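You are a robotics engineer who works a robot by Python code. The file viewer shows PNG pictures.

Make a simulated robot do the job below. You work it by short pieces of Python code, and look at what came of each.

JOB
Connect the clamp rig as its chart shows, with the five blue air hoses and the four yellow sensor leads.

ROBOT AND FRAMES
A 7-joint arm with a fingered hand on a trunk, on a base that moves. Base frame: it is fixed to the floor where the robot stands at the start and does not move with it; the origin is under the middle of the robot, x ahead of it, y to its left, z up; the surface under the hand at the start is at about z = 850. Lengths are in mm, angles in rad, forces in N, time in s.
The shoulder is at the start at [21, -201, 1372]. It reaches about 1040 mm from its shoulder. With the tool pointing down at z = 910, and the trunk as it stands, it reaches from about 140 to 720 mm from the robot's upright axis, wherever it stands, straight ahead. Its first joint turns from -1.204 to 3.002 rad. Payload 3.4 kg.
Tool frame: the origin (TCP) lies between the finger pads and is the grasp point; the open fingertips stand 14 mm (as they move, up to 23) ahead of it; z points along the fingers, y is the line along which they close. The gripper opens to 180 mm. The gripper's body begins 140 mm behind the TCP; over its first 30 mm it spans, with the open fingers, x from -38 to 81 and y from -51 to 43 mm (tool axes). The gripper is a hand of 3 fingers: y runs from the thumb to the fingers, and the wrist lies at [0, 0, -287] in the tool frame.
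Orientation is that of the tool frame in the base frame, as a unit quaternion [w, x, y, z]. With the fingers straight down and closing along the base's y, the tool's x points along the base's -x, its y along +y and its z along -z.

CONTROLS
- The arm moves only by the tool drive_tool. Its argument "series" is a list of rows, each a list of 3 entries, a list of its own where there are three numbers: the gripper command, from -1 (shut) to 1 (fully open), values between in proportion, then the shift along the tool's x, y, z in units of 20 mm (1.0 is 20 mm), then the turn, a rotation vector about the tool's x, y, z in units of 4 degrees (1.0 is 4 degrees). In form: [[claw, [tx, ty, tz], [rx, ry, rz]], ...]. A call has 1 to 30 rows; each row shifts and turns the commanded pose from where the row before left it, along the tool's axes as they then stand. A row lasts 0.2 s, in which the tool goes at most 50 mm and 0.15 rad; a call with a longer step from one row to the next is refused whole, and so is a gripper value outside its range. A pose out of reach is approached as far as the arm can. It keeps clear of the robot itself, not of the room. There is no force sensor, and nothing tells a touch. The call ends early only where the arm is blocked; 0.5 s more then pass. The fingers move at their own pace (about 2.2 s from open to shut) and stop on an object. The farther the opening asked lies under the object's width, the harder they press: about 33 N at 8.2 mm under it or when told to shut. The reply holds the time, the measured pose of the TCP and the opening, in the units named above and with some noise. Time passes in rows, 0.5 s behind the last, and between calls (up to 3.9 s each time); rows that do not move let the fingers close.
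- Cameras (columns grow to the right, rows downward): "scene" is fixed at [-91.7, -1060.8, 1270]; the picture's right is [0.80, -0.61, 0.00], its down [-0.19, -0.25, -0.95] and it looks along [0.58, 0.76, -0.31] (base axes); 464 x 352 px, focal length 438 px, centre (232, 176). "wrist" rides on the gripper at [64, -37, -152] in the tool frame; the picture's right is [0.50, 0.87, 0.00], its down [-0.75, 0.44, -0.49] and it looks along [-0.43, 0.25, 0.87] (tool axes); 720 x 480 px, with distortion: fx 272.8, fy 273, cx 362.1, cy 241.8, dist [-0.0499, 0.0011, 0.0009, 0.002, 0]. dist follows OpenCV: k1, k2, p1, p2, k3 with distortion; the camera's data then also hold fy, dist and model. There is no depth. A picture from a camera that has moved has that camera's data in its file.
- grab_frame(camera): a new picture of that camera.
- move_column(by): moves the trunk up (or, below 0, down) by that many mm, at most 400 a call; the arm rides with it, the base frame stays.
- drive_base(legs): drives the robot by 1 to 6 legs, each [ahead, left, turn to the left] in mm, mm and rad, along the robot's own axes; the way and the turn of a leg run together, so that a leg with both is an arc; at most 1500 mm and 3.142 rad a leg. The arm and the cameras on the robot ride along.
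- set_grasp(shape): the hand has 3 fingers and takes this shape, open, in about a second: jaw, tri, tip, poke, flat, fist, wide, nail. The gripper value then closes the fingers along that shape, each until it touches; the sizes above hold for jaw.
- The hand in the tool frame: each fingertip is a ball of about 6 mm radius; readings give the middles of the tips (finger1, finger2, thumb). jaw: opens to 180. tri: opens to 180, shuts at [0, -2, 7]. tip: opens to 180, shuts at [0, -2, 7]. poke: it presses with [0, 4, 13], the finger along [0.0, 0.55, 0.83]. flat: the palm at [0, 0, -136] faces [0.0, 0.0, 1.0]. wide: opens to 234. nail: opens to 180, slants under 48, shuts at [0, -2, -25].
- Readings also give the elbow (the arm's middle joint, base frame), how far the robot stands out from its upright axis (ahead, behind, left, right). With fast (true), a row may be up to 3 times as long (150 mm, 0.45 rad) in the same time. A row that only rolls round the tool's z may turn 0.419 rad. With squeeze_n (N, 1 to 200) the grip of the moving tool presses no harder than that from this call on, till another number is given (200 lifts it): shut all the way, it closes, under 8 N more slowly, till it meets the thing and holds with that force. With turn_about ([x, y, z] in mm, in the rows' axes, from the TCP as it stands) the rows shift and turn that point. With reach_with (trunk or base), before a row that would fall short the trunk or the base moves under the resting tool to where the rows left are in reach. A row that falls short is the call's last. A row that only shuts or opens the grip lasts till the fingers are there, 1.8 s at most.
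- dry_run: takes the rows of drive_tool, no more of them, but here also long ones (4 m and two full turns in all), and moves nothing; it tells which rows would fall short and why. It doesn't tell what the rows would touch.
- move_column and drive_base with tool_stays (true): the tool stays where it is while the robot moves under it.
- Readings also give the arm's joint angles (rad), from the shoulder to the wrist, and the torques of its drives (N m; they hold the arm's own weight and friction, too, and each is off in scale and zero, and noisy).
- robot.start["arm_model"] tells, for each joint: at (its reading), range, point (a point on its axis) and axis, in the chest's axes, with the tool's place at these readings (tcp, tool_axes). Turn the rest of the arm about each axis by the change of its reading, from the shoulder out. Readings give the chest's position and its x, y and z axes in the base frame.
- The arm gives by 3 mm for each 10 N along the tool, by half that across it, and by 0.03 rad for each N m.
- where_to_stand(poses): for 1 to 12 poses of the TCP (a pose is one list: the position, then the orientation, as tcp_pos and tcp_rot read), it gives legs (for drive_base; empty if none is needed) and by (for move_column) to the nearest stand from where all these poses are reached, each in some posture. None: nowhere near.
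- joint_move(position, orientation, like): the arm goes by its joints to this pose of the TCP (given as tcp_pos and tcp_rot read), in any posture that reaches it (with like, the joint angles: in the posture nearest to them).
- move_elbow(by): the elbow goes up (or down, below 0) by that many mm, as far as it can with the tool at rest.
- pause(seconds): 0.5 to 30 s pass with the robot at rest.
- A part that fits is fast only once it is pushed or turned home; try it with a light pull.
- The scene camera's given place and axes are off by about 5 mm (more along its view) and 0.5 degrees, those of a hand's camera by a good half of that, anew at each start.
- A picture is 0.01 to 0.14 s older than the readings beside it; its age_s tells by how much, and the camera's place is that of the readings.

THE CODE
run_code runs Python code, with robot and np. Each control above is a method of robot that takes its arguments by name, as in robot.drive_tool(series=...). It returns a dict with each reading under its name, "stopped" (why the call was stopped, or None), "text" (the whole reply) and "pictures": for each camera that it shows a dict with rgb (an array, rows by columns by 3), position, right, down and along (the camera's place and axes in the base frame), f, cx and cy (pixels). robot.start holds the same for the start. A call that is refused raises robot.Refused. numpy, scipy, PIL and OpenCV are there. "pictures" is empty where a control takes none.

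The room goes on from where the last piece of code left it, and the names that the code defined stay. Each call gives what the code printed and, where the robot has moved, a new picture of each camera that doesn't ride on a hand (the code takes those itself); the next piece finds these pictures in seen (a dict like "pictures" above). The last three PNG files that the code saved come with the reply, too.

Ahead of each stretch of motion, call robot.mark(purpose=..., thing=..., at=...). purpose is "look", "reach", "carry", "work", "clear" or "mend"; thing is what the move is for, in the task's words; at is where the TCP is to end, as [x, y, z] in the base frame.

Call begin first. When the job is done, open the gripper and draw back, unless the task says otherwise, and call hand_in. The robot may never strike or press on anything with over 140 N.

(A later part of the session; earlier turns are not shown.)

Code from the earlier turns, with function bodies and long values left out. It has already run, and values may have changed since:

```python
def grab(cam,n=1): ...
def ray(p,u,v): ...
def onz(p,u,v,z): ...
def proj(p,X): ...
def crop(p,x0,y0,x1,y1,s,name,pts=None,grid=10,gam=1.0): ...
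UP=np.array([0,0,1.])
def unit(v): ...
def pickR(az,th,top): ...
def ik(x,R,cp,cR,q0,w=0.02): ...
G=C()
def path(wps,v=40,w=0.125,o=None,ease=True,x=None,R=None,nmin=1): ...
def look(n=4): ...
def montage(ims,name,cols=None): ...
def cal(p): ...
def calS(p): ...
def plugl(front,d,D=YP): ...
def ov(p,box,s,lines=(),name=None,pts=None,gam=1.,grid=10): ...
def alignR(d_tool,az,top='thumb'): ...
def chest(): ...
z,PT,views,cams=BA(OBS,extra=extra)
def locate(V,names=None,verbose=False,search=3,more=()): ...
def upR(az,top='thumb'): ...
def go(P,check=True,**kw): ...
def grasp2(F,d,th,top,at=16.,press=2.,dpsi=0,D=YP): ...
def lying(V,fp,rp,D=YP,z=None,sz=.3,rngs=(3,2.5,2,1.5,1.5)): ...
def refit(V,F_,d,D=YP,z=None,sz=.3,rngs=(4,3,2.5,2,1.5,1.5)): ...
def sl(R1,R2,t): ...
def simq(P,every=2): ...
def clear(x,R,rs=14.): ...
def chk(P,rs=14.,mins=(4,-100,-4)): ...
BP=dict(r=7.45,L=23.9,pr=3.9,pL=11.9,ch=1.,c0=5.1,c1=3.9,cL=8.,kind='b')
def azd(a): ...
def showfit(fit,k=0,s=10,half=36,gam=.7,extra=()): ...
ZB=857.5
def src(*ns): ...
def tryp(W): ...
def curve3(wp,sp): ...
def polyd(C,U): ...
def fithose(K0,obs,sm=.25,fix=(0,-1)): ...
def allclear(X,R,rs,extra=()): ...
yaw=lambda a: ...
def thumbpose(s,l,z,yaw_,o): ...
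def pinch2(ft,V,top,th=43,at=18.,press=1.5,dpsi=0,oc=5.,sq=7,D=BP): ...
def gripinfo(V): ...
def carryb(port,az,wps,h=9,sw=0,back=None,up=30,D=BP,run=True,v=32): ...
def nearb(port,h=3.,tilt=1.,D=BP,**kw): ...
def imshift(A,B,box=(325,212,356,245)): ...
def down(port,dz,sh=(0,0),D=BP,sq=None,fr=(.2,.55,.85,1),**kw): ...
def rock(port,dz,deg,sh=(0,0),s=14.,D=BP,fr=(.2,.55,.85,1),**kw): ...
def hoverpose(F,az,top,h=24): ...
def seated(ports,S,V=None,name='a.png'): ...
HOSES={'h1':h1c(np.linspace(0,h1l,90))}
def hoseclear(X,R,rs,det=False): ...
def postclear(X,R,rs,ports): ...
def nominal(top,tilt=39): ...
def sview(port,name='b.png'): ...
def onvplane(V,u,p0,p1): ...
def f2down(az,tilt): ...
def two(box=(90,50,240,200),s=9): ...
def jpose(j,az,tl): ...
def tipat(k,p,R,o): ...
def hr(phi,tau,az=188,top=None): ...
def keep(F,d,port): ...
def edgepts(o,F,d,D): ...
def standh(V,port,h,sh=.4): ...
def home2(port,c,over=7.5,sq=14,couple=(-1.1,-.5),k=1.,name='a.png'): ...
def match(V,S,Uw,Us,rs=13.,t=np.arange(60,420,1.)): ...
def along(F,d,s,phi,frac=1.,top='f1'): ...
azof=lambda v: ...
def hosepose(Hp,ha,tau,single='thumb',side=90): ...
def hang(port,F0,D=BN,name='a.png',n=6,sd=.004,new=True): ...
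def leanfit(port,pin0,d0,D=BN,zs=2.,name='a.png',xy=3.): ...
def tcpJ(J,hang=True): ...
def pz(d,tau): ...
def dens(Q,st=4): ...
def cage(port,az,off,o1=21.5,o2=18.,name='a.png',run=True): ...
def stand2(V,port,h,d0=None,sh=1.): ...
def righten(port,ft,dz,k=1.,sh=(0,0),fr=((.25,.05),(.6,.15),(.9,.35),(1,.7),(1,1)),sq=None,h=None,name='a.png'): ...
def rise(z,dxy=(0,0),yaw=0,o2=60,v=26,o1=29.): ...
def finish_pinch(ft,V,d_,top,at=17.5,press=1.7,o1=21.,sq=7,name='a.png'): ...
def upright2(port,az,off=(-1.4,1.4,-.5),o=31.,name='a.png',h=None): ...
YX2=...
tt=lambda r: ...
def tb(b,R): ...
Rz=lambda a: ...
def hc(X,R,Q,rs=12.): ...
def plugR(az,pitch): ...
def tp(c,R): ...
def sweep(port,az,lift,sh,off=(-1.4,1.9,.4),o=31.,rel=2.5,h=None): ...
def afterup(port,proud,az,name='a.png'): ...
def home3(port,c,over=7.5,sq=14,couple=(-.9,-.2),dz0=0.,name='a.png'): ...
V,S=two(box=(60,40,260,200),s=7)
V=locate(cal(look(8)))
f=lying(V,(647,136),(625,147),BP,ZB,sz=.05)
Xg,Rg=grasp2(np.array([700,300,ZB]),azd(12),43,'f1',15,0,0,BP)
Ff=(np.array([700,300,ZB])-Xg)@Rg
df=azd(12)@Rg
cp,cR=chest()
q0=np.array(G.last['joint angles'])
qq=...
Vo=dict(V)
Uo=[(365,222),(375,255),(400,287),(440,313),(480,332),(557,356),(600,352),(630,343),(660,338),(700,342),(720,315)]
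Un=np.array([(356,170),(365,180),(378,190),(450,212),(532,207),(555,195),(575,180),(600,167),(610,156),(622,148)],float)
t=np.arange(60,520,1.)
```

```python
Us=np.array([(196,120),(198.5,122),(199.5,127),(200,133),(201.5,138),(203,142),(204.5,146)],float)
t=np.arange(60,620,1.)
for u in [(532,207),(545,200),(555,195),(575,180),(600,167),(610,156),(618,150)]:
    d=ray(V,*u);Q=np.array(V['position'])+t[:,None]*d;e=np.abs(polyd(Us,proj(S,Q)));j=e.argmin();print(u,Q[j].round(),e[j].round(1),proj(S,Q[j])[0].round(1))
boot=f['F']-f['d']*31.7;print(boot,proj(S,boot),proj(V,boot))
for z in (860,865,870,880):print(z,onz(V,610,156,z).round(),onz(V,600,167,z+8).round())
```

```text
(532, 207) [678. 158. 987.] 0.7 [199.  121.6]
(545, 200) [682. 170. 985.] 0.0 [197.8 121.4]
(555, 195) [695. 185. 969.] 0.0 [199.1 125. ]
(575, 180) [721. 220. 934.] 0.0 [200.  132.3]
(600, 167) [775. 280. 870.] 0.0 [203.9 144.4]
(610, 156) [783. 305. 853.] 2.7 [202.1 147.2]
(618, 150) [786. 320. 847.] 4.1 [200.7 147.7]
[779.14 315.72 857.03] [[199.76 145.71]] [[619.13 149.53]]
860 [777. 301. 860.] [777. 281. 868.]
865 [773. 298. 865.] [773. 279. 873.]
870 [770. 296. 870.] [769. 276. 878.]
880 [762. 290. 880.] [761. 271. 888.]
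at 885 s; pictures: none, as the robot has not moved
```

```python
HOSES['h4']=dens([(557,49,929),(564,55,955),(572,60,977),(592,78,999),(616,95,1005),(644,121,998),(682,168,980),(721,220,934),(756,268,891),(773,298,866),(779,316,857)])
print(len(HOSES['h4'])*4)
Rp=pickR(6,43,'f1');off=np.array([-2.,0,1.5])
cg=np.array([772,297,870.]);ch=cg+np.array([-38,0,24.])
Xh=tp(ch,Rp)
P=path([(np.array([590,140,1062.]),sl(G.R,Rp,.3)),(np.array([660,255,1000.]),sl(G.R,Rp,.75)),(Xh,Rp)],v=36,w=.13,o=[35,45,50])
for x,R,o in P:print(x.round(),{k:min(v) for k,v in hoseclear(x,R,5.7+.5*o).items()},np.round(clear(x,R,5.7+.5*o)))
print(chk(P,30));simq(P,3)
print(hoseclear(tp(cg,Rp),Rp,30.7)['h4'],clear(tp(cg,Rp),Rp,30.7))
```

```text
436
[ 564.   66. 1061.] {'h1': 116, 'h2': 79, 'h3': 50, 'y3': 254, 'h4': 51} [144. 150. 196.]
[ 571.   91. 1062.] {'h1': 135, 'h2': 106, 'h3': 76, 'y3': 274, 'h4': 46} [139. 149. 196.]
[ 579.  114. 1062.] {'h1': 153, 'h2': 124, 'h3': 99, 'y3': 290, 'h4': 44} [132. 150. 195.]
[ 589.  137. 1062.] {'h1': 169, 'h2': 138, 'h3': 115, 'y3': 305, 'h4': 48} [127. 153. 194.]
[ 599.  160. 1060.] {'h1': 184, 'h2': 153, 'h3': 130, 'y3': 321, 'h4': 53} [123. 155. 190.]
[ 610.  183. 1052.] {'h1': 198, 'h2': 171, 'h3': 140, 'y3': 337, 'h4': 56} [120. 156. 182.]
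[ 623.  206. 1040.] {'h1': 210, 'h2': 188, 'h3': 151, 'y3': 353, 'h4': 56} [118. 156. 169.]
[ 637.  227. 1026.] {'h1': 218, 'h2': 202, 'h3': 165, 'y3': 370, 'h4': 53} [116. 156. 154.]
[ 651.  246. 1010.] {'h1': 227, 'h2': 214, 'h3': 179, 'y3': 385, 'h4': 48} [117. 152. 137.]
[666. 260. 993.] {'h1': 235, 'h2': 224, 'h3': 191, 'y3': 399, 'h4': 43} [119. 150. 120.]
[683. 273. 971.] {'h1': 243, 'h2': 233, 'h3': 201, 'y3': 412, 'h4': 37} [122. 148.  98.]
[701. 284. 944.] {'h1': 253, 'h2': 241, 'h3': 213, 'y3': 424, 'h4': 30} [125. 142.  71.]
[721. 293. 913.] {'h1': 265, 'h2': 250, 'h3': 222, 'y3': 435, 'h4': 21} [128. 140.  40.]
[731. 296. 897.] {'h1': 272, 'h2': 256, 'h3': 227, 'y3': 441, 'h4': 20} [131. 142.  24.]
rows 14 min clearance chart/rig/table [114.44 140.05  24.63] [ 7 12 13]
every row is in reach
True
0 [ 1.52  1.01 -1.72  1.58  1.54 -1.36  0.32] 0.0 0.0 [ 215.  -48. 1418.] [ 559.   62. 1348.]
3 [ 1.46  1.04 -1.67  1.74  1.44 -1.15  0.76] 0.0 0.0 [ 204.  -56. 1407.] [ 531.  100. 1341.]
6 [ 1.32  1.   -1.64  1.83  1.12 -0.93  1.3 ] 0.0 0.0 [ 210.  -46. 1374.] [ 508.  156. 1299.]
9 [ 1.07  0.86 -1.55  1.74  0.63 -0.82  1.86] 0.0 0.0 [ 224.  -12. 1304.] [ 498.  216. 1222.]
12 [ 0.83  0.61 -1.4   1.38  0.22 -0.7   2.22] 0.0 0.0 [ 231.   65. 1215.] [ 517.  267. 1114.]
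13 [ 0.79  0.55 -1.37  1.28  0.15 -0.67  2.27] 0.0 0.0 [ 231.   84. 1199.] [ 522.  275. 1093.]
[24, 15, 11, 61, 135] (np.float64(134.3159244755863), np.float64(156.6243192460935), np.float64(0.373720680145766))
at 885 s; pictures: scene
```

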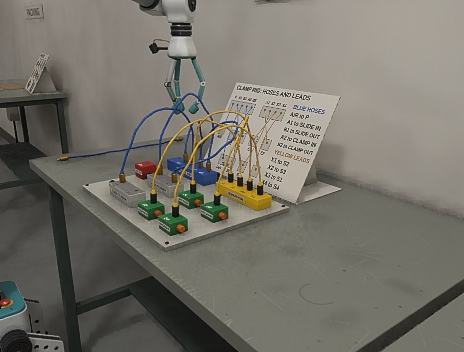

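```python
robot.mark(purpose='reach',thing='loose end of the fourth blue air hose',at=tp(cg,Rp).tolist())
V1=V;go(P)
V=locate(cal(look(6)));G.V=V;S=calS(grab('scene',24))
f=refit(V,G.f4['F'],G.f4['d'],BP,ZB,sz=.05);G.f4=f
ov(V,(0,0,720,480),2,[HOSES['h4']],gam=.8,grid=50).save('a.png')
showfit(f,s=10,half=45).save('b.png')
```

```text
t 888.5 stop None tcp [728.5 296.2 902. ] err [-2.41 -0.26  4.73] rot err [ 0.6  -0.72  0.31] open 48.0
  tips [[26.0, 15.4, 7.4], [-27.0, 14.2, 8.0], [-0.1, -30.7, 7.0]] q [0.84, 0.579, -1.463, 1.309, 0.119, -0.66, 2.374]
locate [] rms px 0.00 tool-cmd [-2.68 -0.56  4.97] [ 0.54 -0.69  0.17]
F [781.82 341.71 857.5 ] az 78.9 dz 0.00 sd [0.01 0.   0.05 0.01 0.01] rms 0.23 [87]
at 888 s; pictures: scene, a.png, b.png
```

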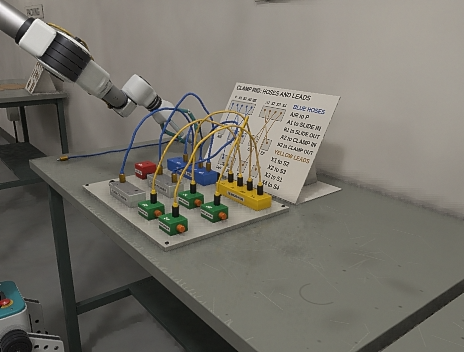

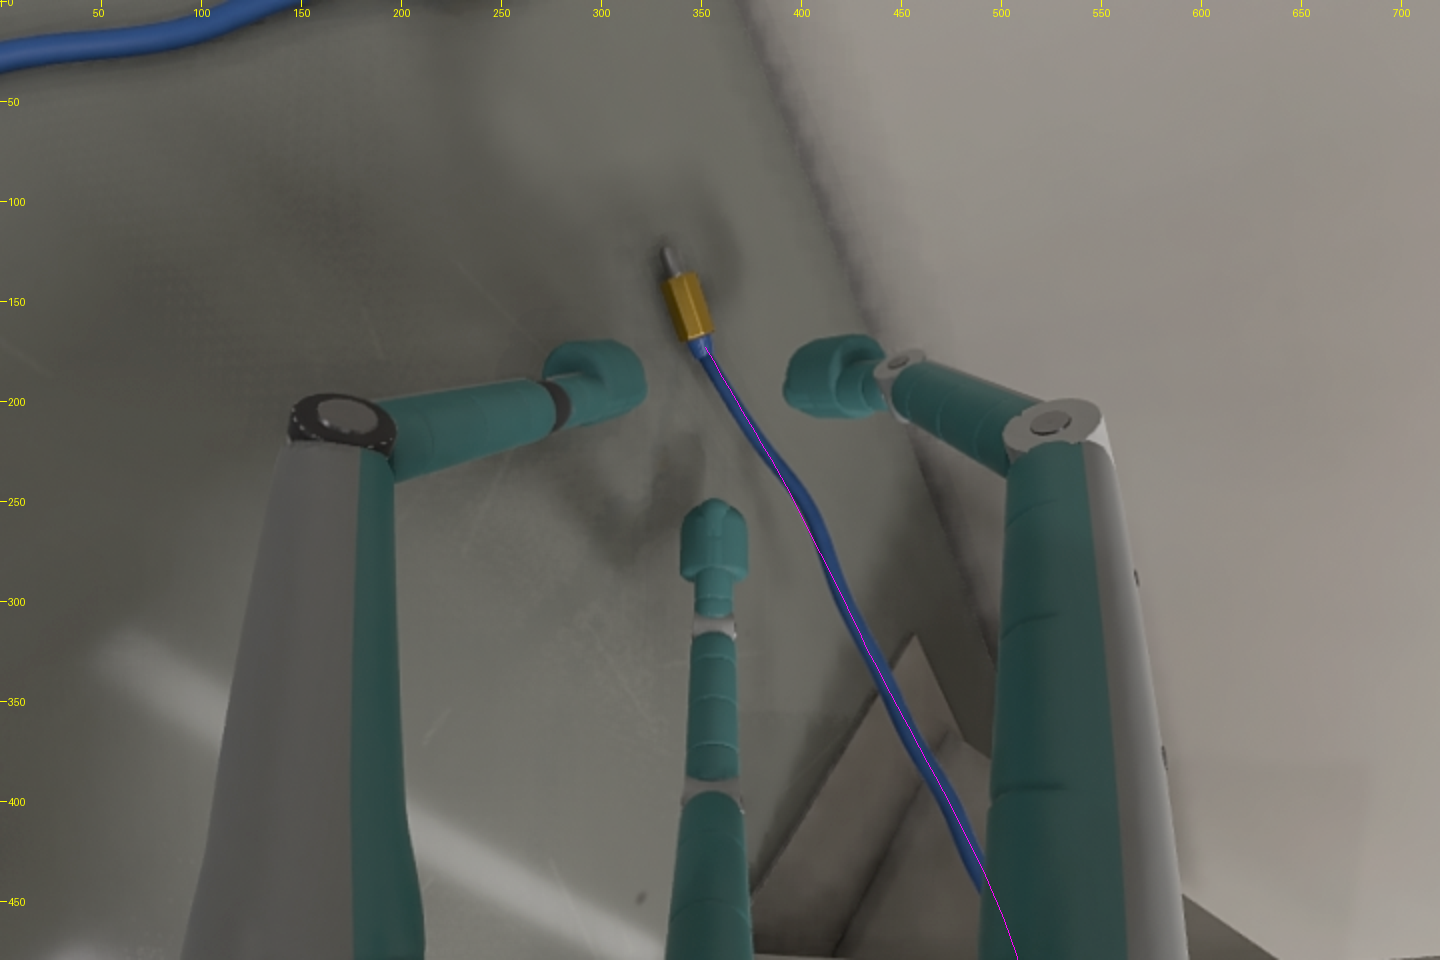

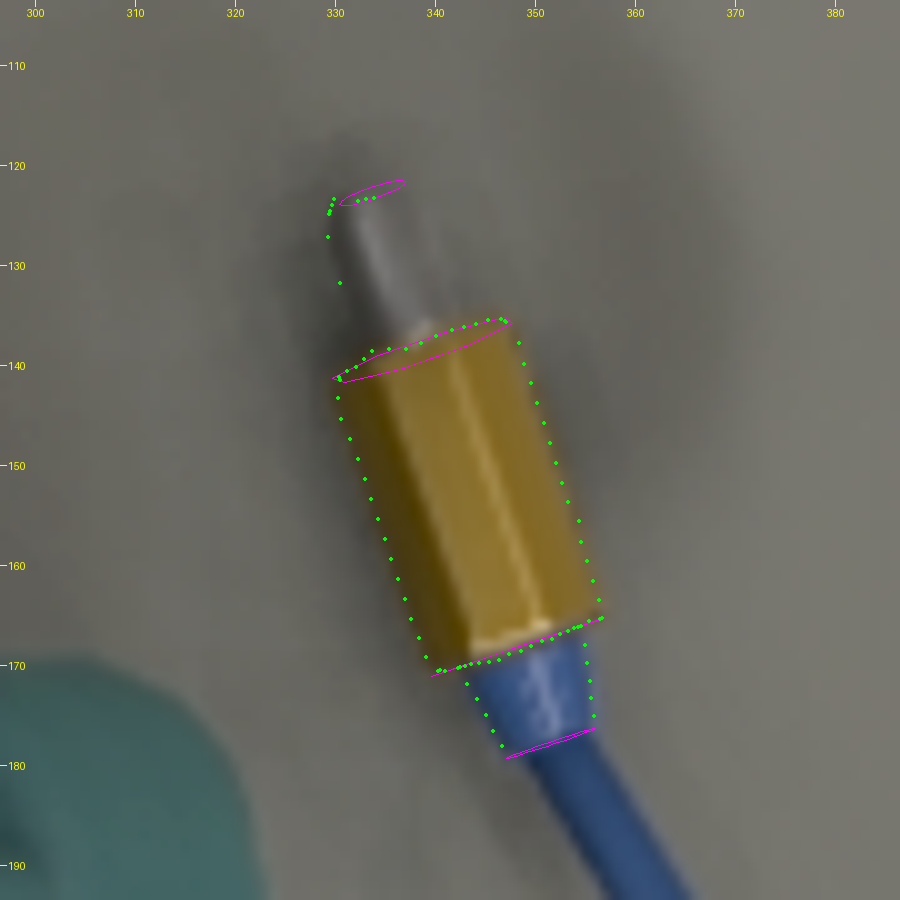

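```python
Un=np.array([(532,207),(555,195),(575,180),(600,167),(610,156),(619,149.5)],float)
t=np.arange(60,320,.5);HQ=[]
sh=np.array([784.7,346.9,0])-[781.8,341.7,0]
for u in [(352,178),(360,191),(368,204),(378,220),(398,243),(407,262),(420,297),(440,340),(465,393),(488,440)]:
    d=ray(V,*u);Q=np.array(V['position'])+t[:,None]*d;e=np.abs(polyd(Un,proj(V1,Q+sh)));j=e.argmin();print(u,Q[j].round(1),e[j].round(1));HQ.append(Q[j])
for z in (860,864,868,872):print(z,onz(V,368,204,z).round(1))
```

```text
(352, 178) [791.4 306.4 838.4] 0.0
(360, 191) [813.3 285.4 813.4] 0.0
(368, 204) [794.3 277.8 838.8] 0.0
(378, 220) [774.9 270.5 865.1] 0.0
(398, 243) [755.  261.3 897.8] 3.0
(407, 262) [743.2 254.2 911.2] 2.2
(420, 297) [727.9 239.7 925.5] 0.0
(440, 340) [701.6 242.  955.7] 0.0
(465, 393) [709.1 181.5 946.8] 0.0
(488, 440) [694.7 168.8 964.1] 0.0
860 [777.  285.3 860. ]
864 [773.7 286.7 864. ]
868 [770.4 288.1 868. ]
872 [767.1 289.5 872. ]
at 888 s; pictures: none, as the robot has not moved
```

```python
off=V['tool'][0]-G.x;print(off)
cg=np.array([771.5,291.,870.3])
P=path([(tp(cg+[-20,1.5,4],Rp),Rp),(tp(cg,Rp),Rp)],v=16,o=50)
P+=[(tp(cg+[0,0,-1.5],Rp),Rp,30),(tp(cg+[0,0,-3.5],Rp),Rp,14),(tp(cg+[0,0,-4],Rp),Rp,0.)]
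print([np.round(clear(x+off,R,5.7+.5*o)[2],1) for x,R,o in P])
P=P[:-3]+[(tp(cg,Rp),Rp,0.)]
robot.mark(purpose='reach',thing='loose end of the fourth blue air hose',at=P[-1][0].tolist())
go(P,squeeze_n=7)
V=locate(cal(look(6)));G.V=V
montage([crop(V,270,100,470,300,4,None,grid=20,gam=.8),crop(V,0,0,720,480,1,None,gam=.8)],'a.png')
```

```text
[-2.68 -0.56  4.97]
[np.float64(22.6), np.float64(11.7), np.float64(5.7), np.float64(2.7), np.float64(2.2), np.float64(4.3), np.float64(5.3), np.float64(7.3)]
t 891.8 stop None tcp [769.  291.5 874.8] err [-0.08  0.47  4.69] rot err [ 0.63 -0.87  0.07] open 0.0
  tips [[11.5, 5.8, 8.3], [-4.6, 3.9, 9.9], [0.1, -5.3, 9.2]] q [0.866, 0.463, -1.482, 1.042, 0.159, -0.511, 2.34]
locate [] rms px 0.00 tool-cmd [-1.93 -0.89  5.57] [ 0.5  -0.69  0.18]
at 892 s; pictures: scene, a.png
```

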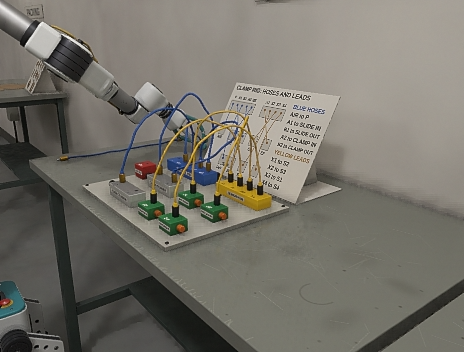

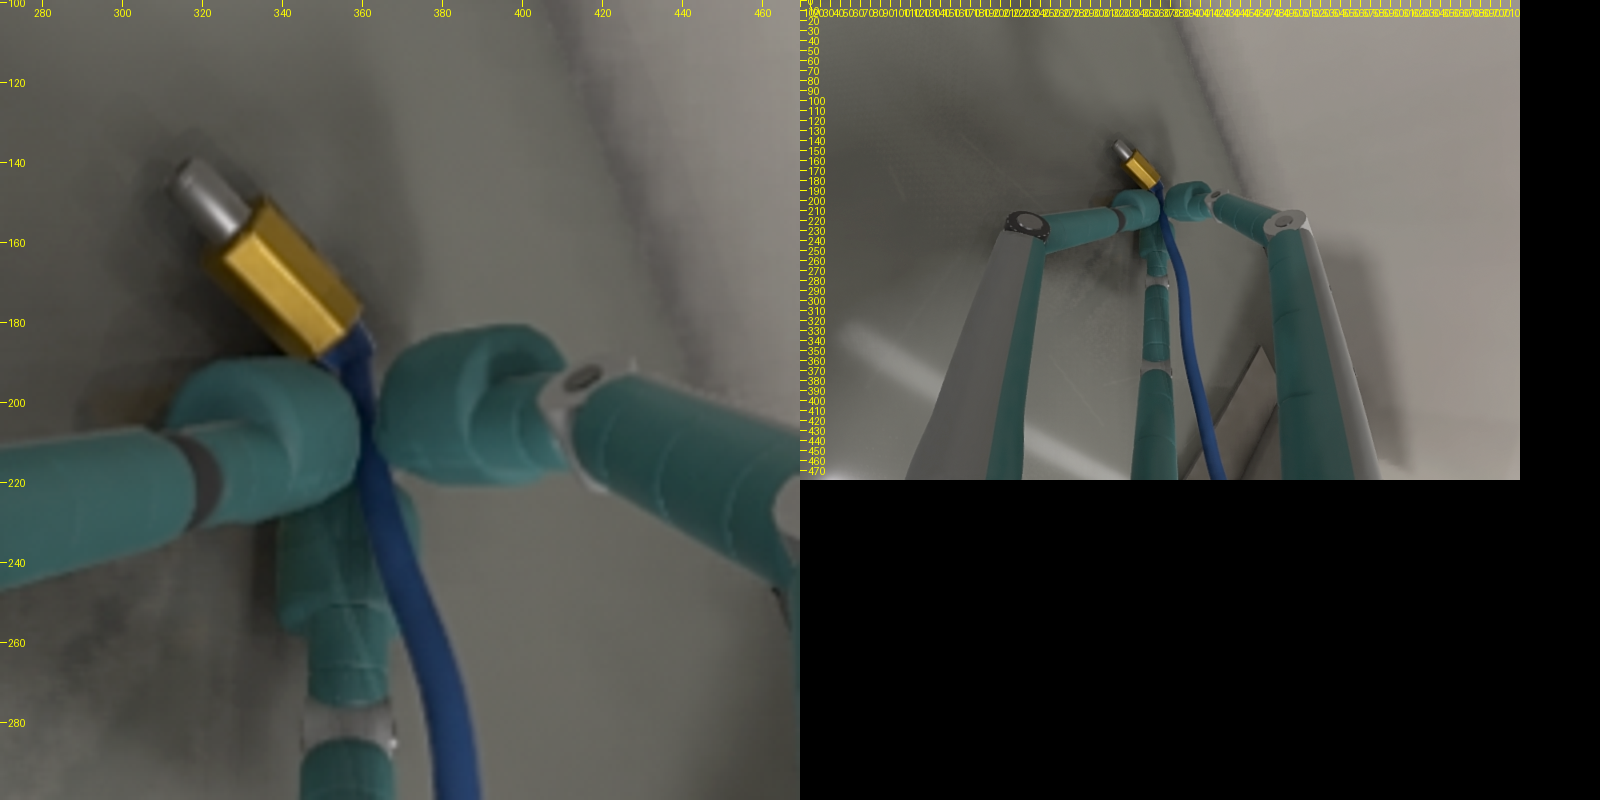

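```python
X1=G.x+azd(186)*75+[0,0,-3]
robot.mark(purpose='work',thing='draw the loose plug of the fourth blue air hose into line',at=X1.tolist())
P=path([(X1,G.R)],v=12,o=0.)
go(P)
V=locate(cal(look(6)));G.V=V
montage([crop(V,270,100,470,300,4,None,grid=20,gam=.8),crop(V,0,0,720,480,1,None,grid=100,gam=.8)],'a.png')
```

```text
t 894.2 stop None tcp [694.7 283.1 870.1] err [ 0.2  -0.09  2.99] rot err [ 0.63 -0.87  0.07] open 0.0
  tips [[10.3, 5.4, 8.0], [-5.1, 3.0, 9.5], [0.1, -5.1, 8.6]] q [0.745, 0.62, -1.431, 1.34, 0.0, -0.639, 2.438]
locate [] rms px 0.00 tool-cmd [-0.89 -1.02  4.04] [ 0.52 -0.74  0.12]
at 894 s; pictures: scene, a.png
```

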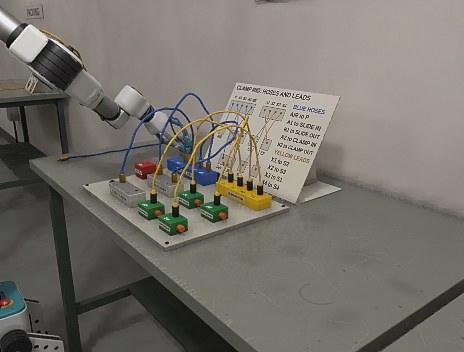

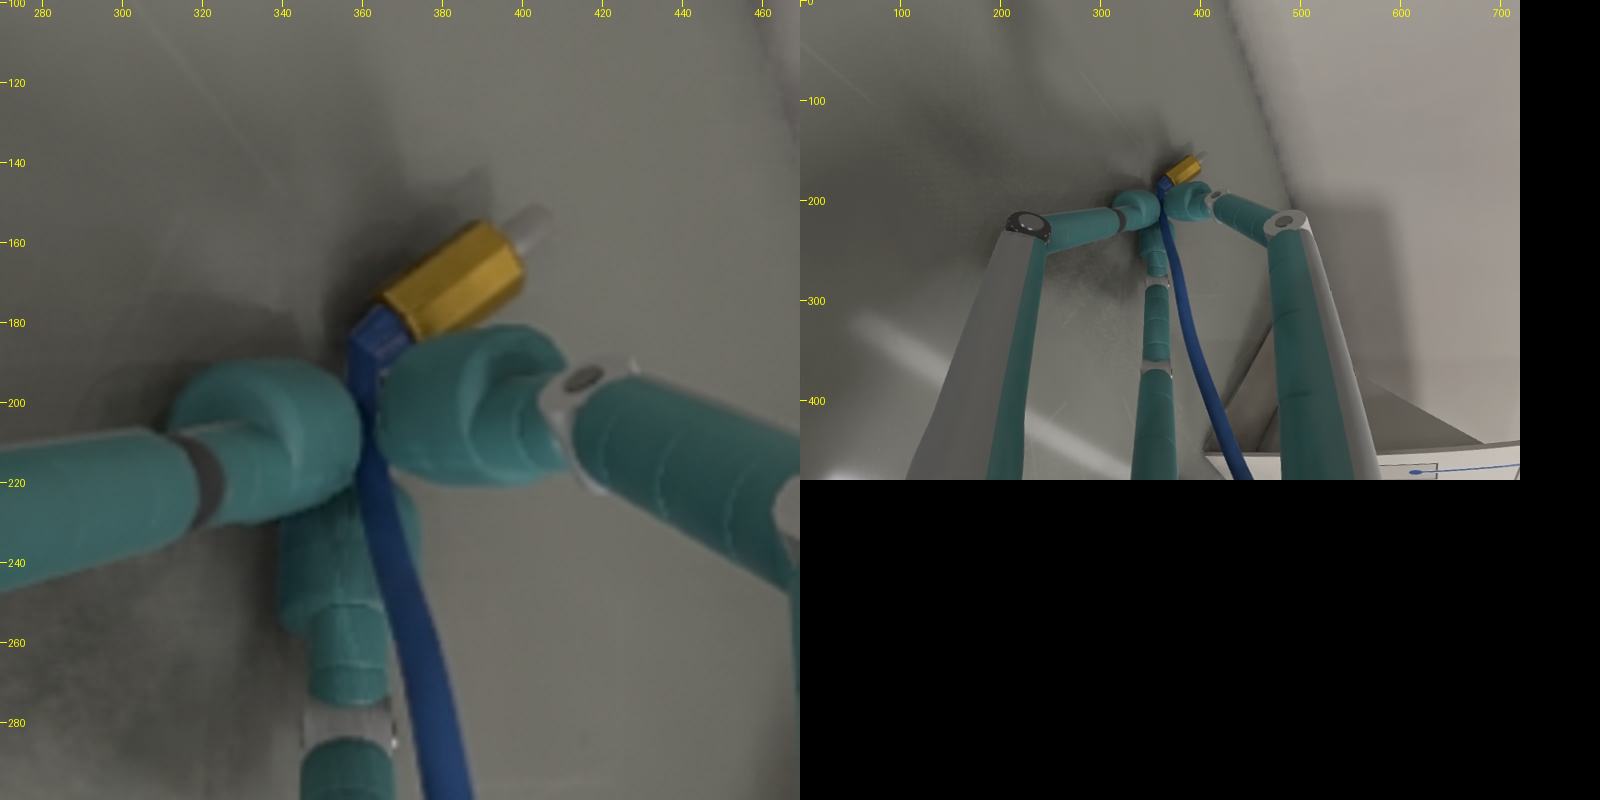

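```python
f=lying(V,(396,162),(368,178),BP,ZB,sz=.03);G.f4=f
showfit(f,s=10,half=45).save('a.png')
off=V['tool'][0]-G.x;x,R=V['tool'];print('tips centre',x+R@[0,0,7])
az=np.degrees(np.arctan2(f['d'][1],f['d'][0]))
Xg,Rg=grasp2(f['F'],f['d'],43,'f1',15,3.2,0,BP);print(Xg-off-G.x,Xg+Rg@[0,0,7])
```

```text
F [759.38 293.89 857.5 ] az 4.5 dz 0.33 sd [0.33 0.11 0.03 0.02 0.04] rms 0.94 [47]
tips centre [698.76 282.76 866.45]
[50.35 10.5  -7.09] [749.06 293.07 859.28]
at 894 s; pictures: a.png
```

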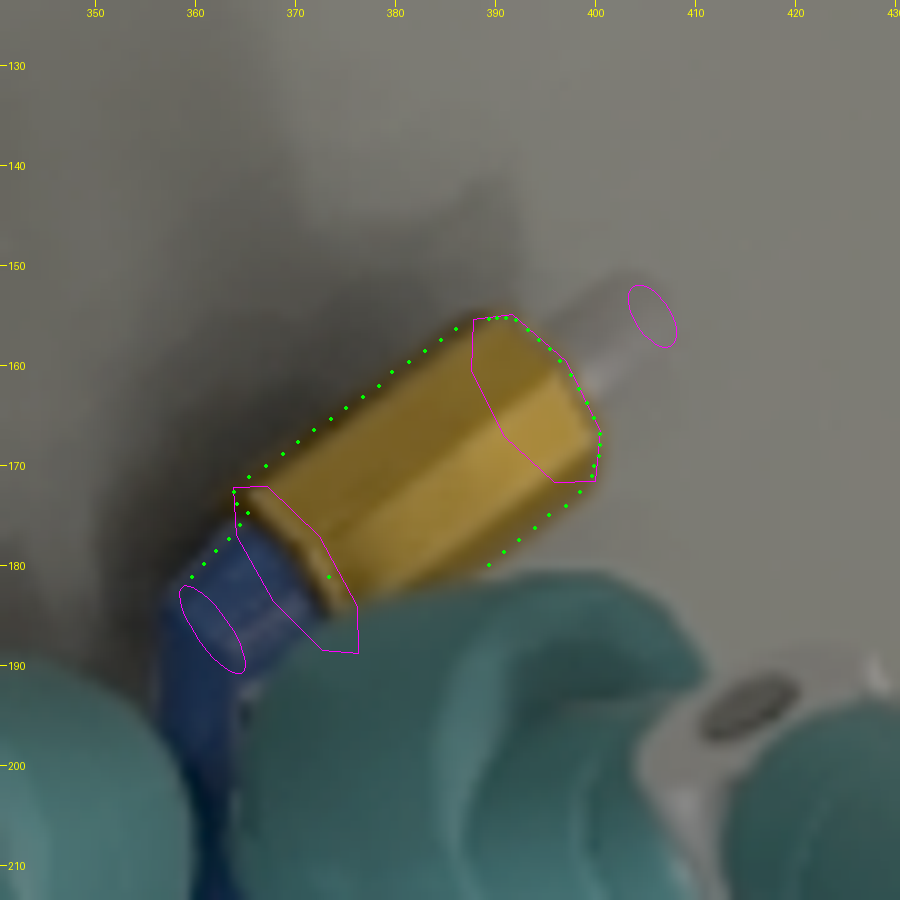

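```python
best=None
for az in(8,14,20):
  for z in (857.5,860):
    F0=onz(V,394,162,z);ft=refit(V,F0,azd(az),BP,z,sz=1.)
    sc=ft['n'][0]/(1+(ft['rms']/.3)**2)
    if best is None or sc>best[0]:best=(sc,ft)
f=best[1];showfit(f,s=10,half=45).save('a.png')
```

```text
F [752.45 295.62 863.83] az 6.4 dz 0.37 sd [1.18 0.26 0.88 0.01 0.03] rms 1.01 [56]
F [752.77 295.57 863.62] az 6.5 dz 0.38 sd [1.12 0.25 0.84 0.01 0.03] rms 0.98 [57]
F [752.69 295.59 863.69] az 6.5 dz 0.38 sd [1.16 0.25 0.86 0.01 0.03] rms 1.02 [56]
F [752.85 295.55 863.56] az 6.5 dz 0.38 sd [1.15 0.25 0.86 0.01 0.03] rms 0.99 [56]
F [752.53 295.62 863.79] az 6.4 dz 0.38 sd [1.17 0.26 0.87 0.01 0.04] rms 1.01 [56]
F [752.69 295.59 863.67] az 6.5 dz 0.38 sd [1.17 0.25 0.87 0.01 0.04] rms 0.99 [56]
at 894 s; pictures: a.png
```

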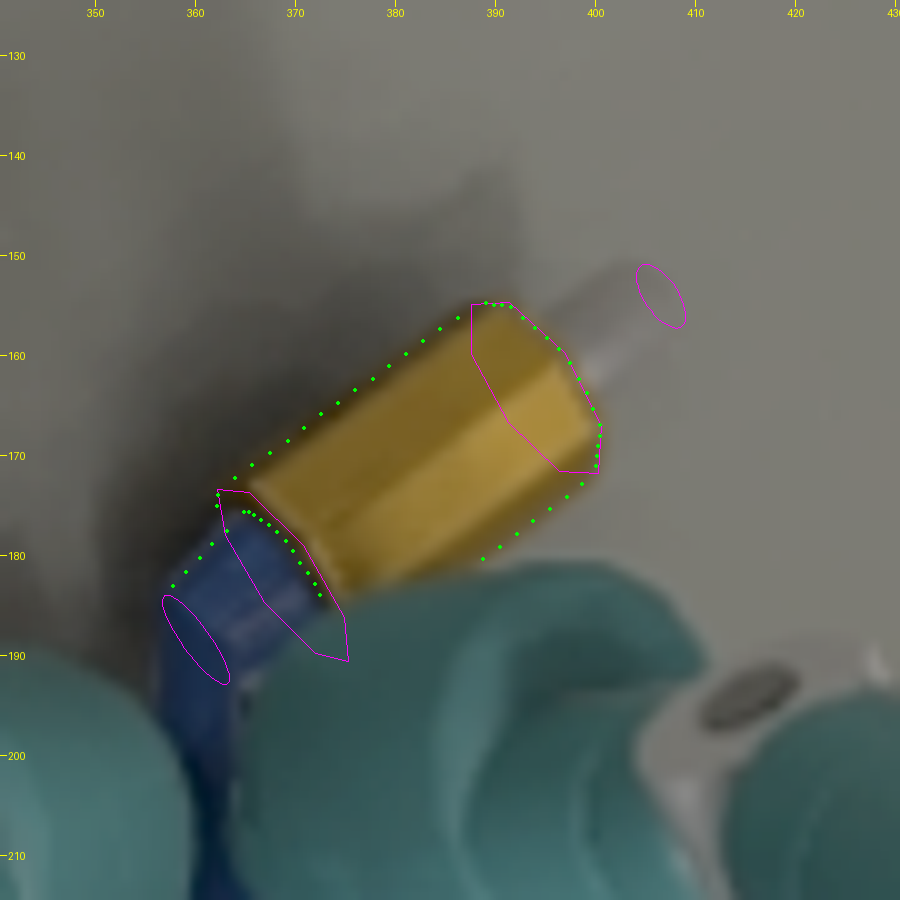

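```python
for u in [(405,154),(394,162),(369,180),(360,186.5)]:print(u,onz(V,*u,ZB).round(1))
F0=onz(V,394,162,ZB);r0=onz(V,369,180,ZB);d0=unit(F0-r0);print(np.degrees(np.arctan2(d0[1],d0[0])),np.linalg.norm(F0-r0))
ov(V,(345,135,425,205),12,plugl((F0+r0)/2+d0*11.85,d0,BP),gam=.7,grid=10).save('a.png')
```

```text
(405, 154) [775.5 294.8 857.5]
(394, 162) [760.1 294.8 857.5]
(369, 180) [729.3 295.  857.5]
(360, 186.5) [719.4 295.1 857.5]
-0.3357026445697363 30.759248787732957
at 894 s; pictures: a.png
```

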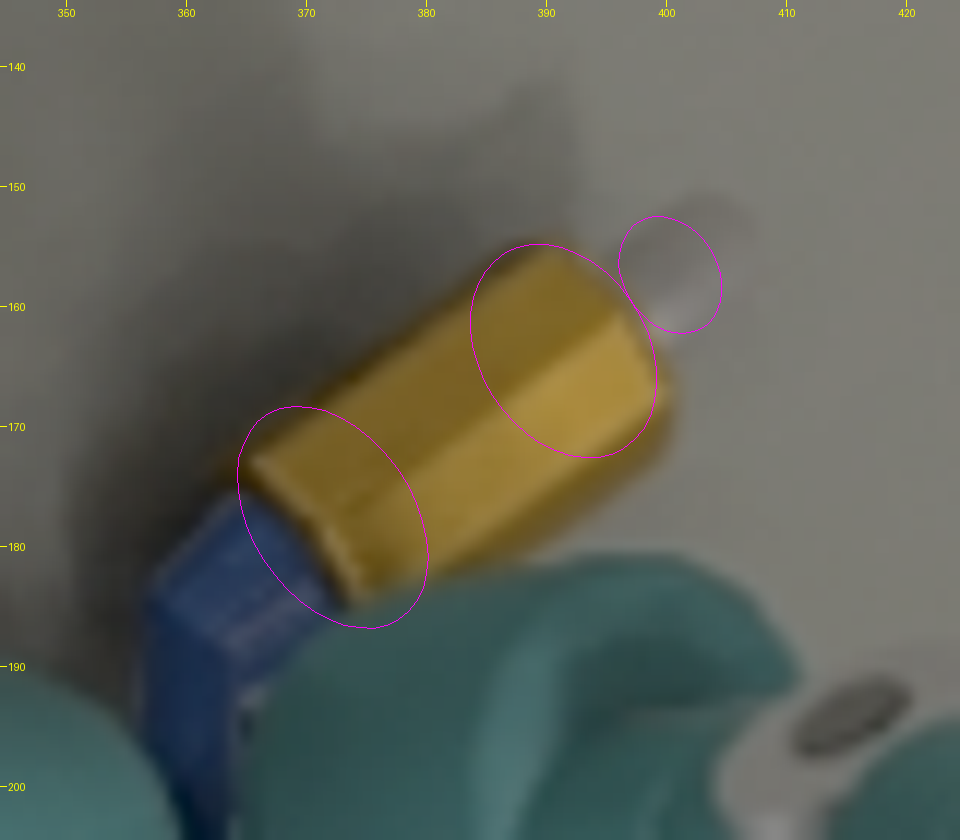

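```python
x,R=V['tool'];c0=x+R@[0,0,7]
robot.mark(purpose='reach',thing='loose plug of the fourth blue air hose',at=[738,295,864])
go([(tp(c0+[0,0,.8],G.R),G.R,33.),(tp(c0+[2,2,1],G.R),G.R,33.),(tp(c0+[7,6,1],G.R),G.R,33.),(tp(c0+[11,9,1],G.R),G.R,33.)])
V=locate(cal(look(6)));G.V=V
montage([crop(V,290,110,450,270,5,None,grid=20,gam=.8),crop(V,0,0,720,480,1,None,grid=100,gam=.8)],'a.png')
```

```text
t 896.4 stop None tcp [704.1 291.5 873.3] err [-1.46 -0.74  5.12] rot err [ 0.63 -0.87  0.07] open 35.2
  tips [[19.6, 11.2, 6.6], [-20.9, 12.0, 7.6], [-0.4, -23.7, 6.5]] q [0.775, 0.59, -1.457, 1.304, 0.019, -0.635, 2.443]
locate [] rms px 0.00 tool-cmd [-3.1   0.11  4.65] [ 0.42 -0.73  0.19]
at 896 s; pictures: scene, a.png
```

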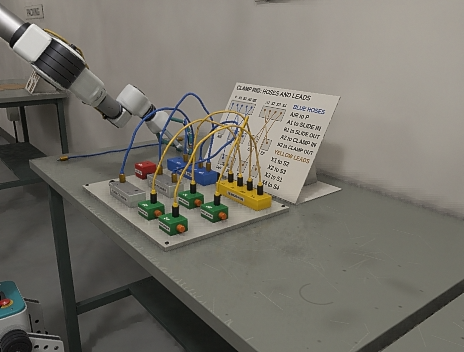

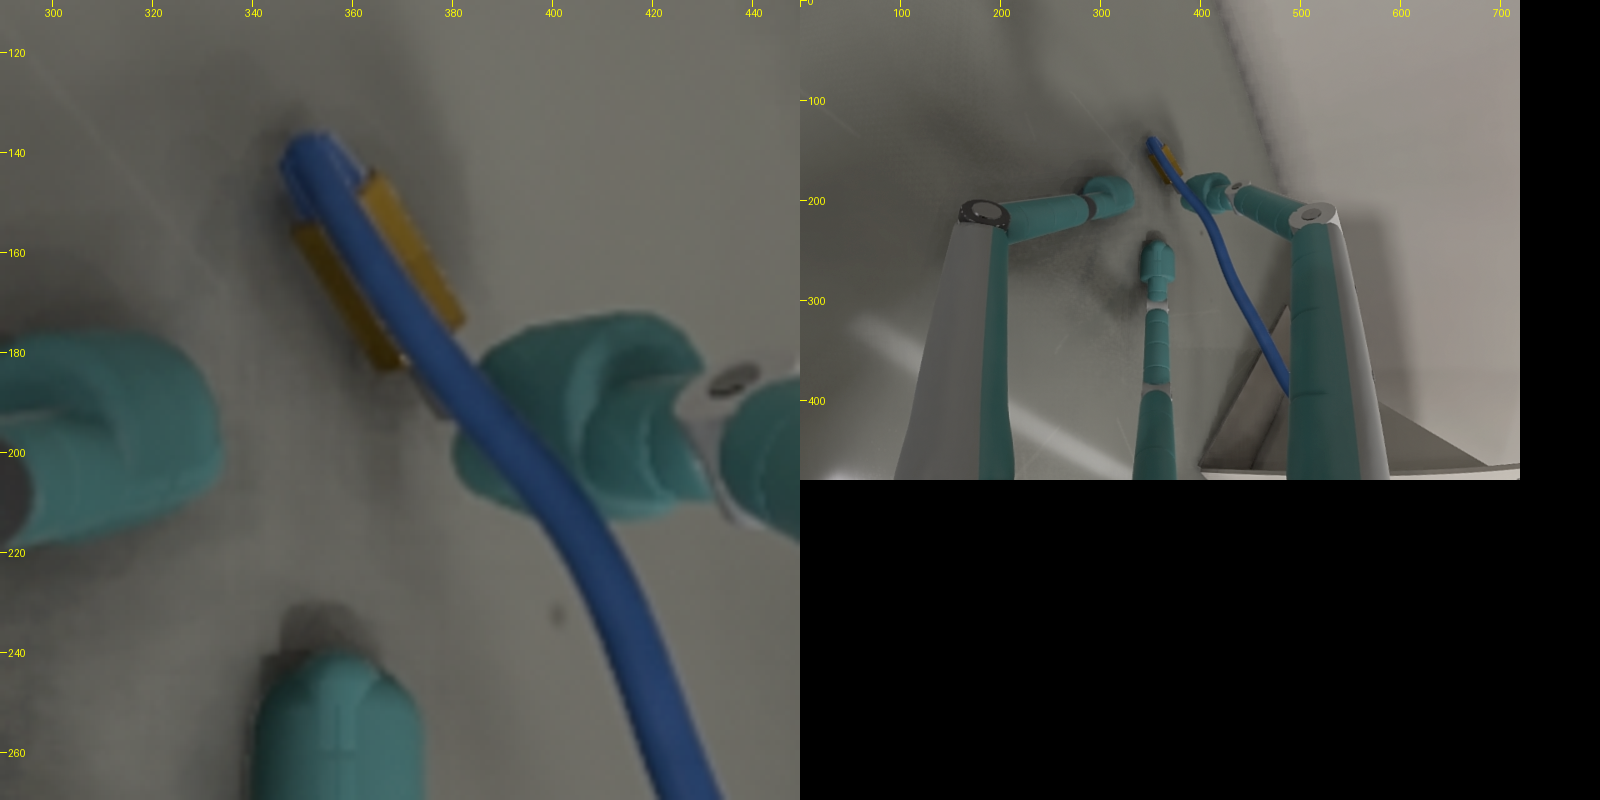

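```python
for u in [(379,192),(372,178),(357,150),(352,141)]:print(u,onz(V,*u,ZB).round(1))
f=lying(V,(372,178),(357,150),BP,ZB,sz=.05);G.f4=f
x,R=V['tool'];print('tips',(V['tips']@R.T+x).round(1))
montage([showfit(f,s=9,half=45),crop(V,320,110,480,300,4,None,grid=20,gam=.6)],'a.png')
S=calS(grab('scene',24));crop(S,160,95,230,165,14,'b.png',grid=10,gam=.8)
```

```text
(379, 192) [743.5 293.1 857.5]
(372, 178) [743.1 304.7 857.5]
(357, 150) [741.4 326.7 857.5]
(352, 141) [740.8 333.5 857.5]
F [744.73 303.89 857.5 ] az -80.6 dz -0.01 sd [0.12 0.12 0.05 0.01 0.01] rms 0.28 [78]
tips [[722.4 294.5 885.1]
 [702.2 271.4 858.6]
 [696.9 312.3 859.5]]
at 896 s; pictures: a.png, b.png
```

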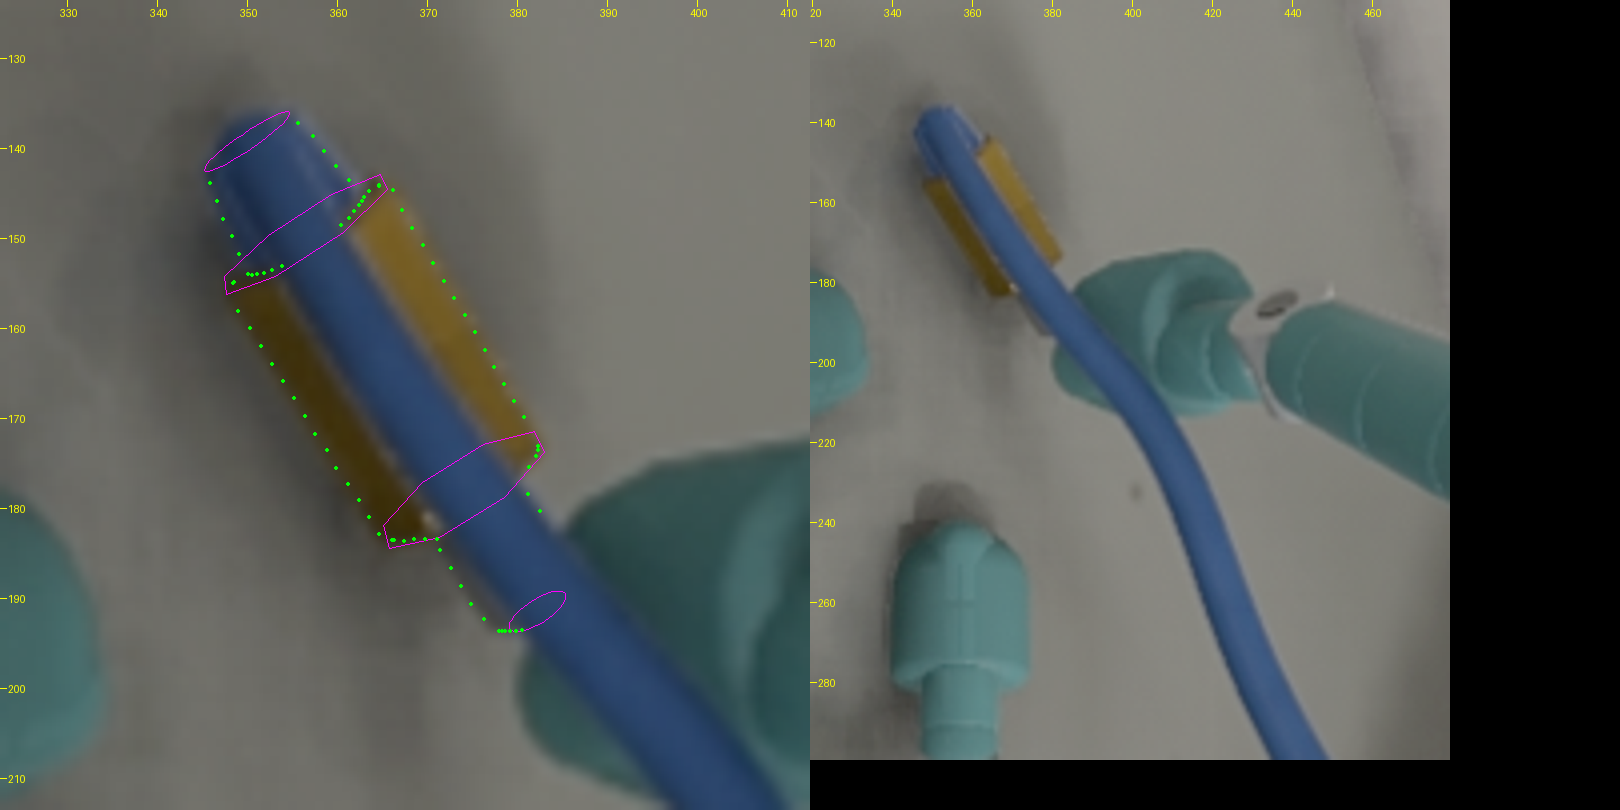

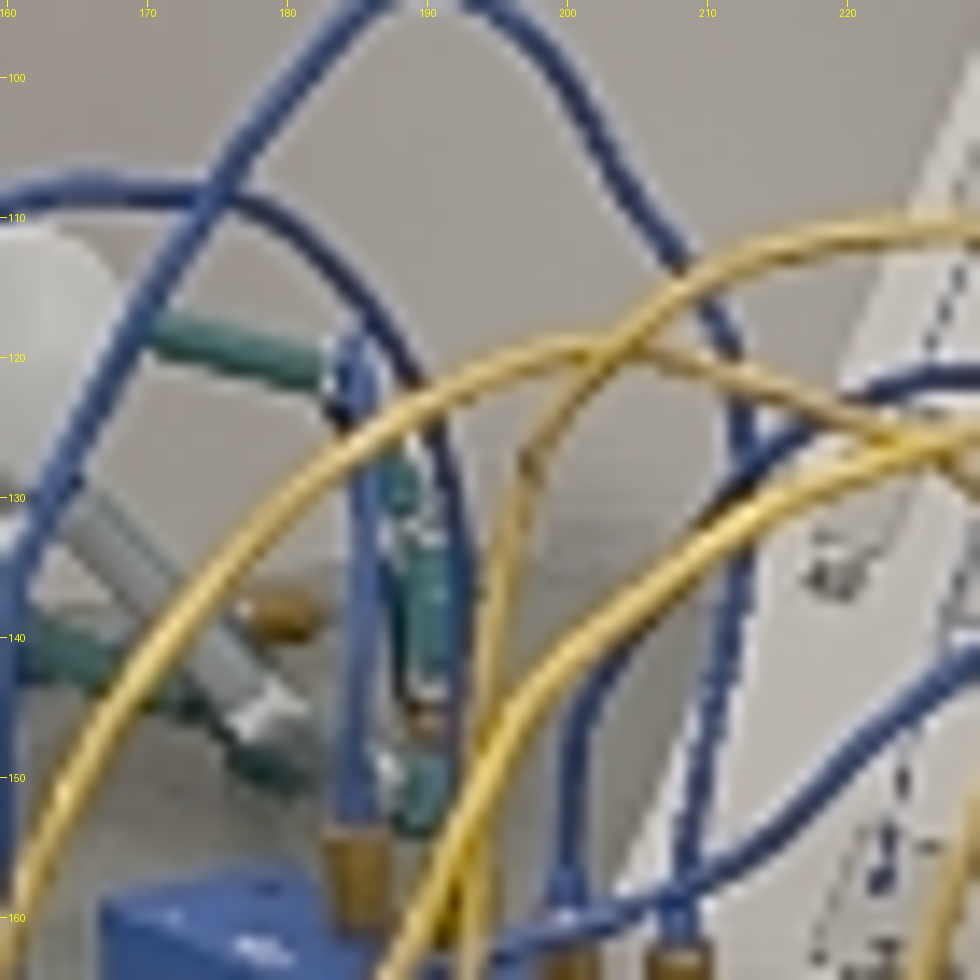

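```python
bo=f['F']-f['d']*31.7;print('boot',bo,proj(V,bo),proj(S,bo))
Us=np.array([(185,119),(186,126),(187,132),(187.7,138),(188.3,143),(189,147)],float)
t=np.arange(60,320,.5)
for u in [(358,153),(365,166),(376,181),(388,194),(404,212),(416,240),(432,290),(460,340),(487,392)]:
    d=ray(V,*u);Q=np.array(V['position'])+t[:,None]*d
    n=np.cross(UP,unit((bo-PT['A1'])*[1,1,0]));j=np.abs((Q-bo)@n).argmin()
    print(u,Q[j].round(1),'s %.0f'%np.linalg.norm(Q[j]-bo),proj(S,Q[j])[0].round(1))
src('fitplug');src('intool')
```

```text
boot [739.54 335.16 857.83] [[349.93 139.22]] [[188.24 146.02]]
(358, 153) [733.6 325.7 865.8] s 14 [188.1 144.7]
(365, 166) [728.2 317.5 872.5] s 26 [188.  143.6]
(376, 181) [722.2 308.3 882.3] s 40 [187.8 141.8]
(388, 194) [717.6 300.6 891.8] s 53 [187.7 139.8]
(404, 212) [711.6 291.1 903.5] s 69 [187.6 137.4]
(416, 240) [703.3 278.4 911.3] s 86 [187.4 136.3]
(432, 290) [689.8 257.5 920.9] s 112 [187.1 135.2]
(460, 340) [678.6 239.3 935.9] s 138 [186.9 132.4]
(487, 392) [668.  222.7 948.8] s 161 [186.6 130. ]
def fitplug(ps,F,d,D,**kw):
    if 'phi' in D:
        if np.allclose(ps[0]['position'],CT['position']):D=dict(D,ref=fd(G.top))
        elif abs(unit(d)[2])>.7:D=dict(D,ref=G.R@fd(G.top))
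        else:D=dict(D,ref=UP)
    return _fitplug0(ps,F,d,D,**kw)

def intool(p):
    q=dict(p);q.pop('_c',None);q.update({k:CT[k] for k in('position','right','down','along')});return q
at 896 s; pictures: none, as the robot has not moved
```

```python
off=np.array([-2.2,-.4,4.6]);Rp=G.R.copy();cg=np.array([732.5,325.,869.])
P=path([(tp(cg+[-11,-16,1],Rp),Rp),(tp(cg,Rp),Rp)],v=15,o=33.)+[(tp(cg,Rp),Rp,33.),(tp(cg,Rp),Rp,0.)]
robot.mark(purpose='mend',thing='take the fourth blue air hose right behind its loose plug',at=P[-1][0].tolist())
go(P,squeeze_n=9)
V=locate(cal(look(6)));G.V=V;print(V['tips'])
montage([crop(V,290,110,450,270,5,None,grid=20,gam=.8),crop(V,0,0,720,480,1,None,grid=100,gam=.8)],'a.png')
```

```text
t 899.9 stop None tcp [729.3 325.7 874.8] err [-0.31  0.84  5.63] rot err [ 0.63 -0.87  0.07] open 0.1
  tips [[5.6, 2.5, 8.7], [-6.9, 5.0, 9.2], [0.1, -2.5, 8.3]] q [0.805, 0.49, -1.454, 1.206, 0.056, -0.639, 2.407]
locate [] rms px 0.00 tool-cmd [-2.15  0.08  4.69] [ 0.47 -0.73  0.1 ]
[[ 5.6  2.5  8.7]
 [-6.9  5.   9.2]
 [ 0.1 -2.5  8.3]]
at 900 s; pictures: scene, a.png
```

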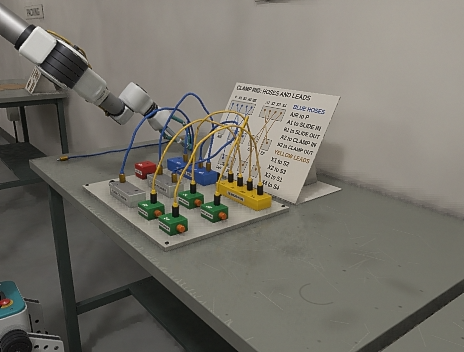

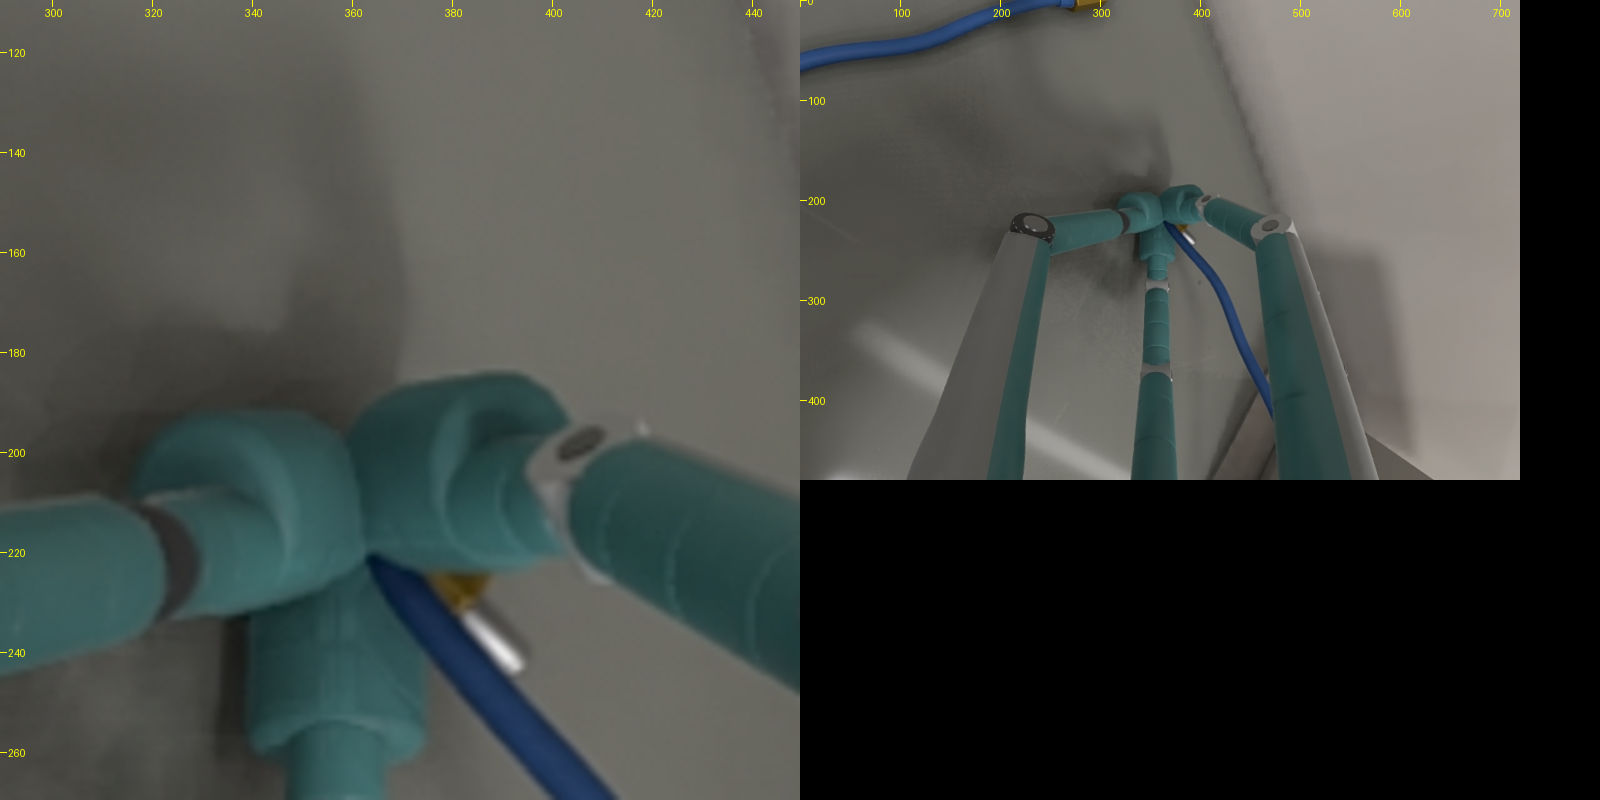

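```python
x,R=V['tool'];c0=x+R@[0,0,7];G.thing='fourth blue air hose'
robot.mark(purpose='carry',thing='fourth blue air hose to SLIDE IN',at=[324,-101,965])
R1=pickR(6,62,'f1')
P=path([(tp(c0+[1,-3,22],sl(G.R,R1,.3)),sl(G.R,R1,.3)),(tp(c0+[-3,-14,66],R1),R1)],v=9,w=.06,o=0.)
print(chk(P,8))
go(P)
Vs=[cal(look(1)) for i in range(4)]
V=locate(cal(look(6)));G.V=V;print(V['tips'])
montage([crop(V,290,110,450,270,5,None,grid=20,gam=.8),crop(V,0,0,720,480,1,None,grid=100,gam=.8)],'a.png')
montage([crop(v,320,140,420,260,4,None,grid=20,gam=.8) for v in Vs],'b.png',4)
```

```text
rows 9 min clearance chart/rig/table [159.65 179.63   8.84] [8 0 0]
every row is in reach
True
t 902.5 stop None tcp [726.3 310.2 941.9] err [-2.24 -1.38  5.16] rot err [ 0.31 -0.54  0.11] open 0.1
  tips [[5.6, 2.5, 8.7], [-6.9, 5.0, 9.2], [0.1, -2.5, 8.3]] q [1.114, 0.522, -1.548, 1.335, 0.806, -0.948, 1.997]
locate [] rms px 0.00 tool-cmd [-3.62 -1.44  5.32] [ 0.26 -0.46  0.07]
[[ 5.6  2.5  8.7]
 [-6.9  5.   9.2]
 [ 0.1 -2.5  8.3]]
at 908 s; pictures: scene, a.png, b.png
```

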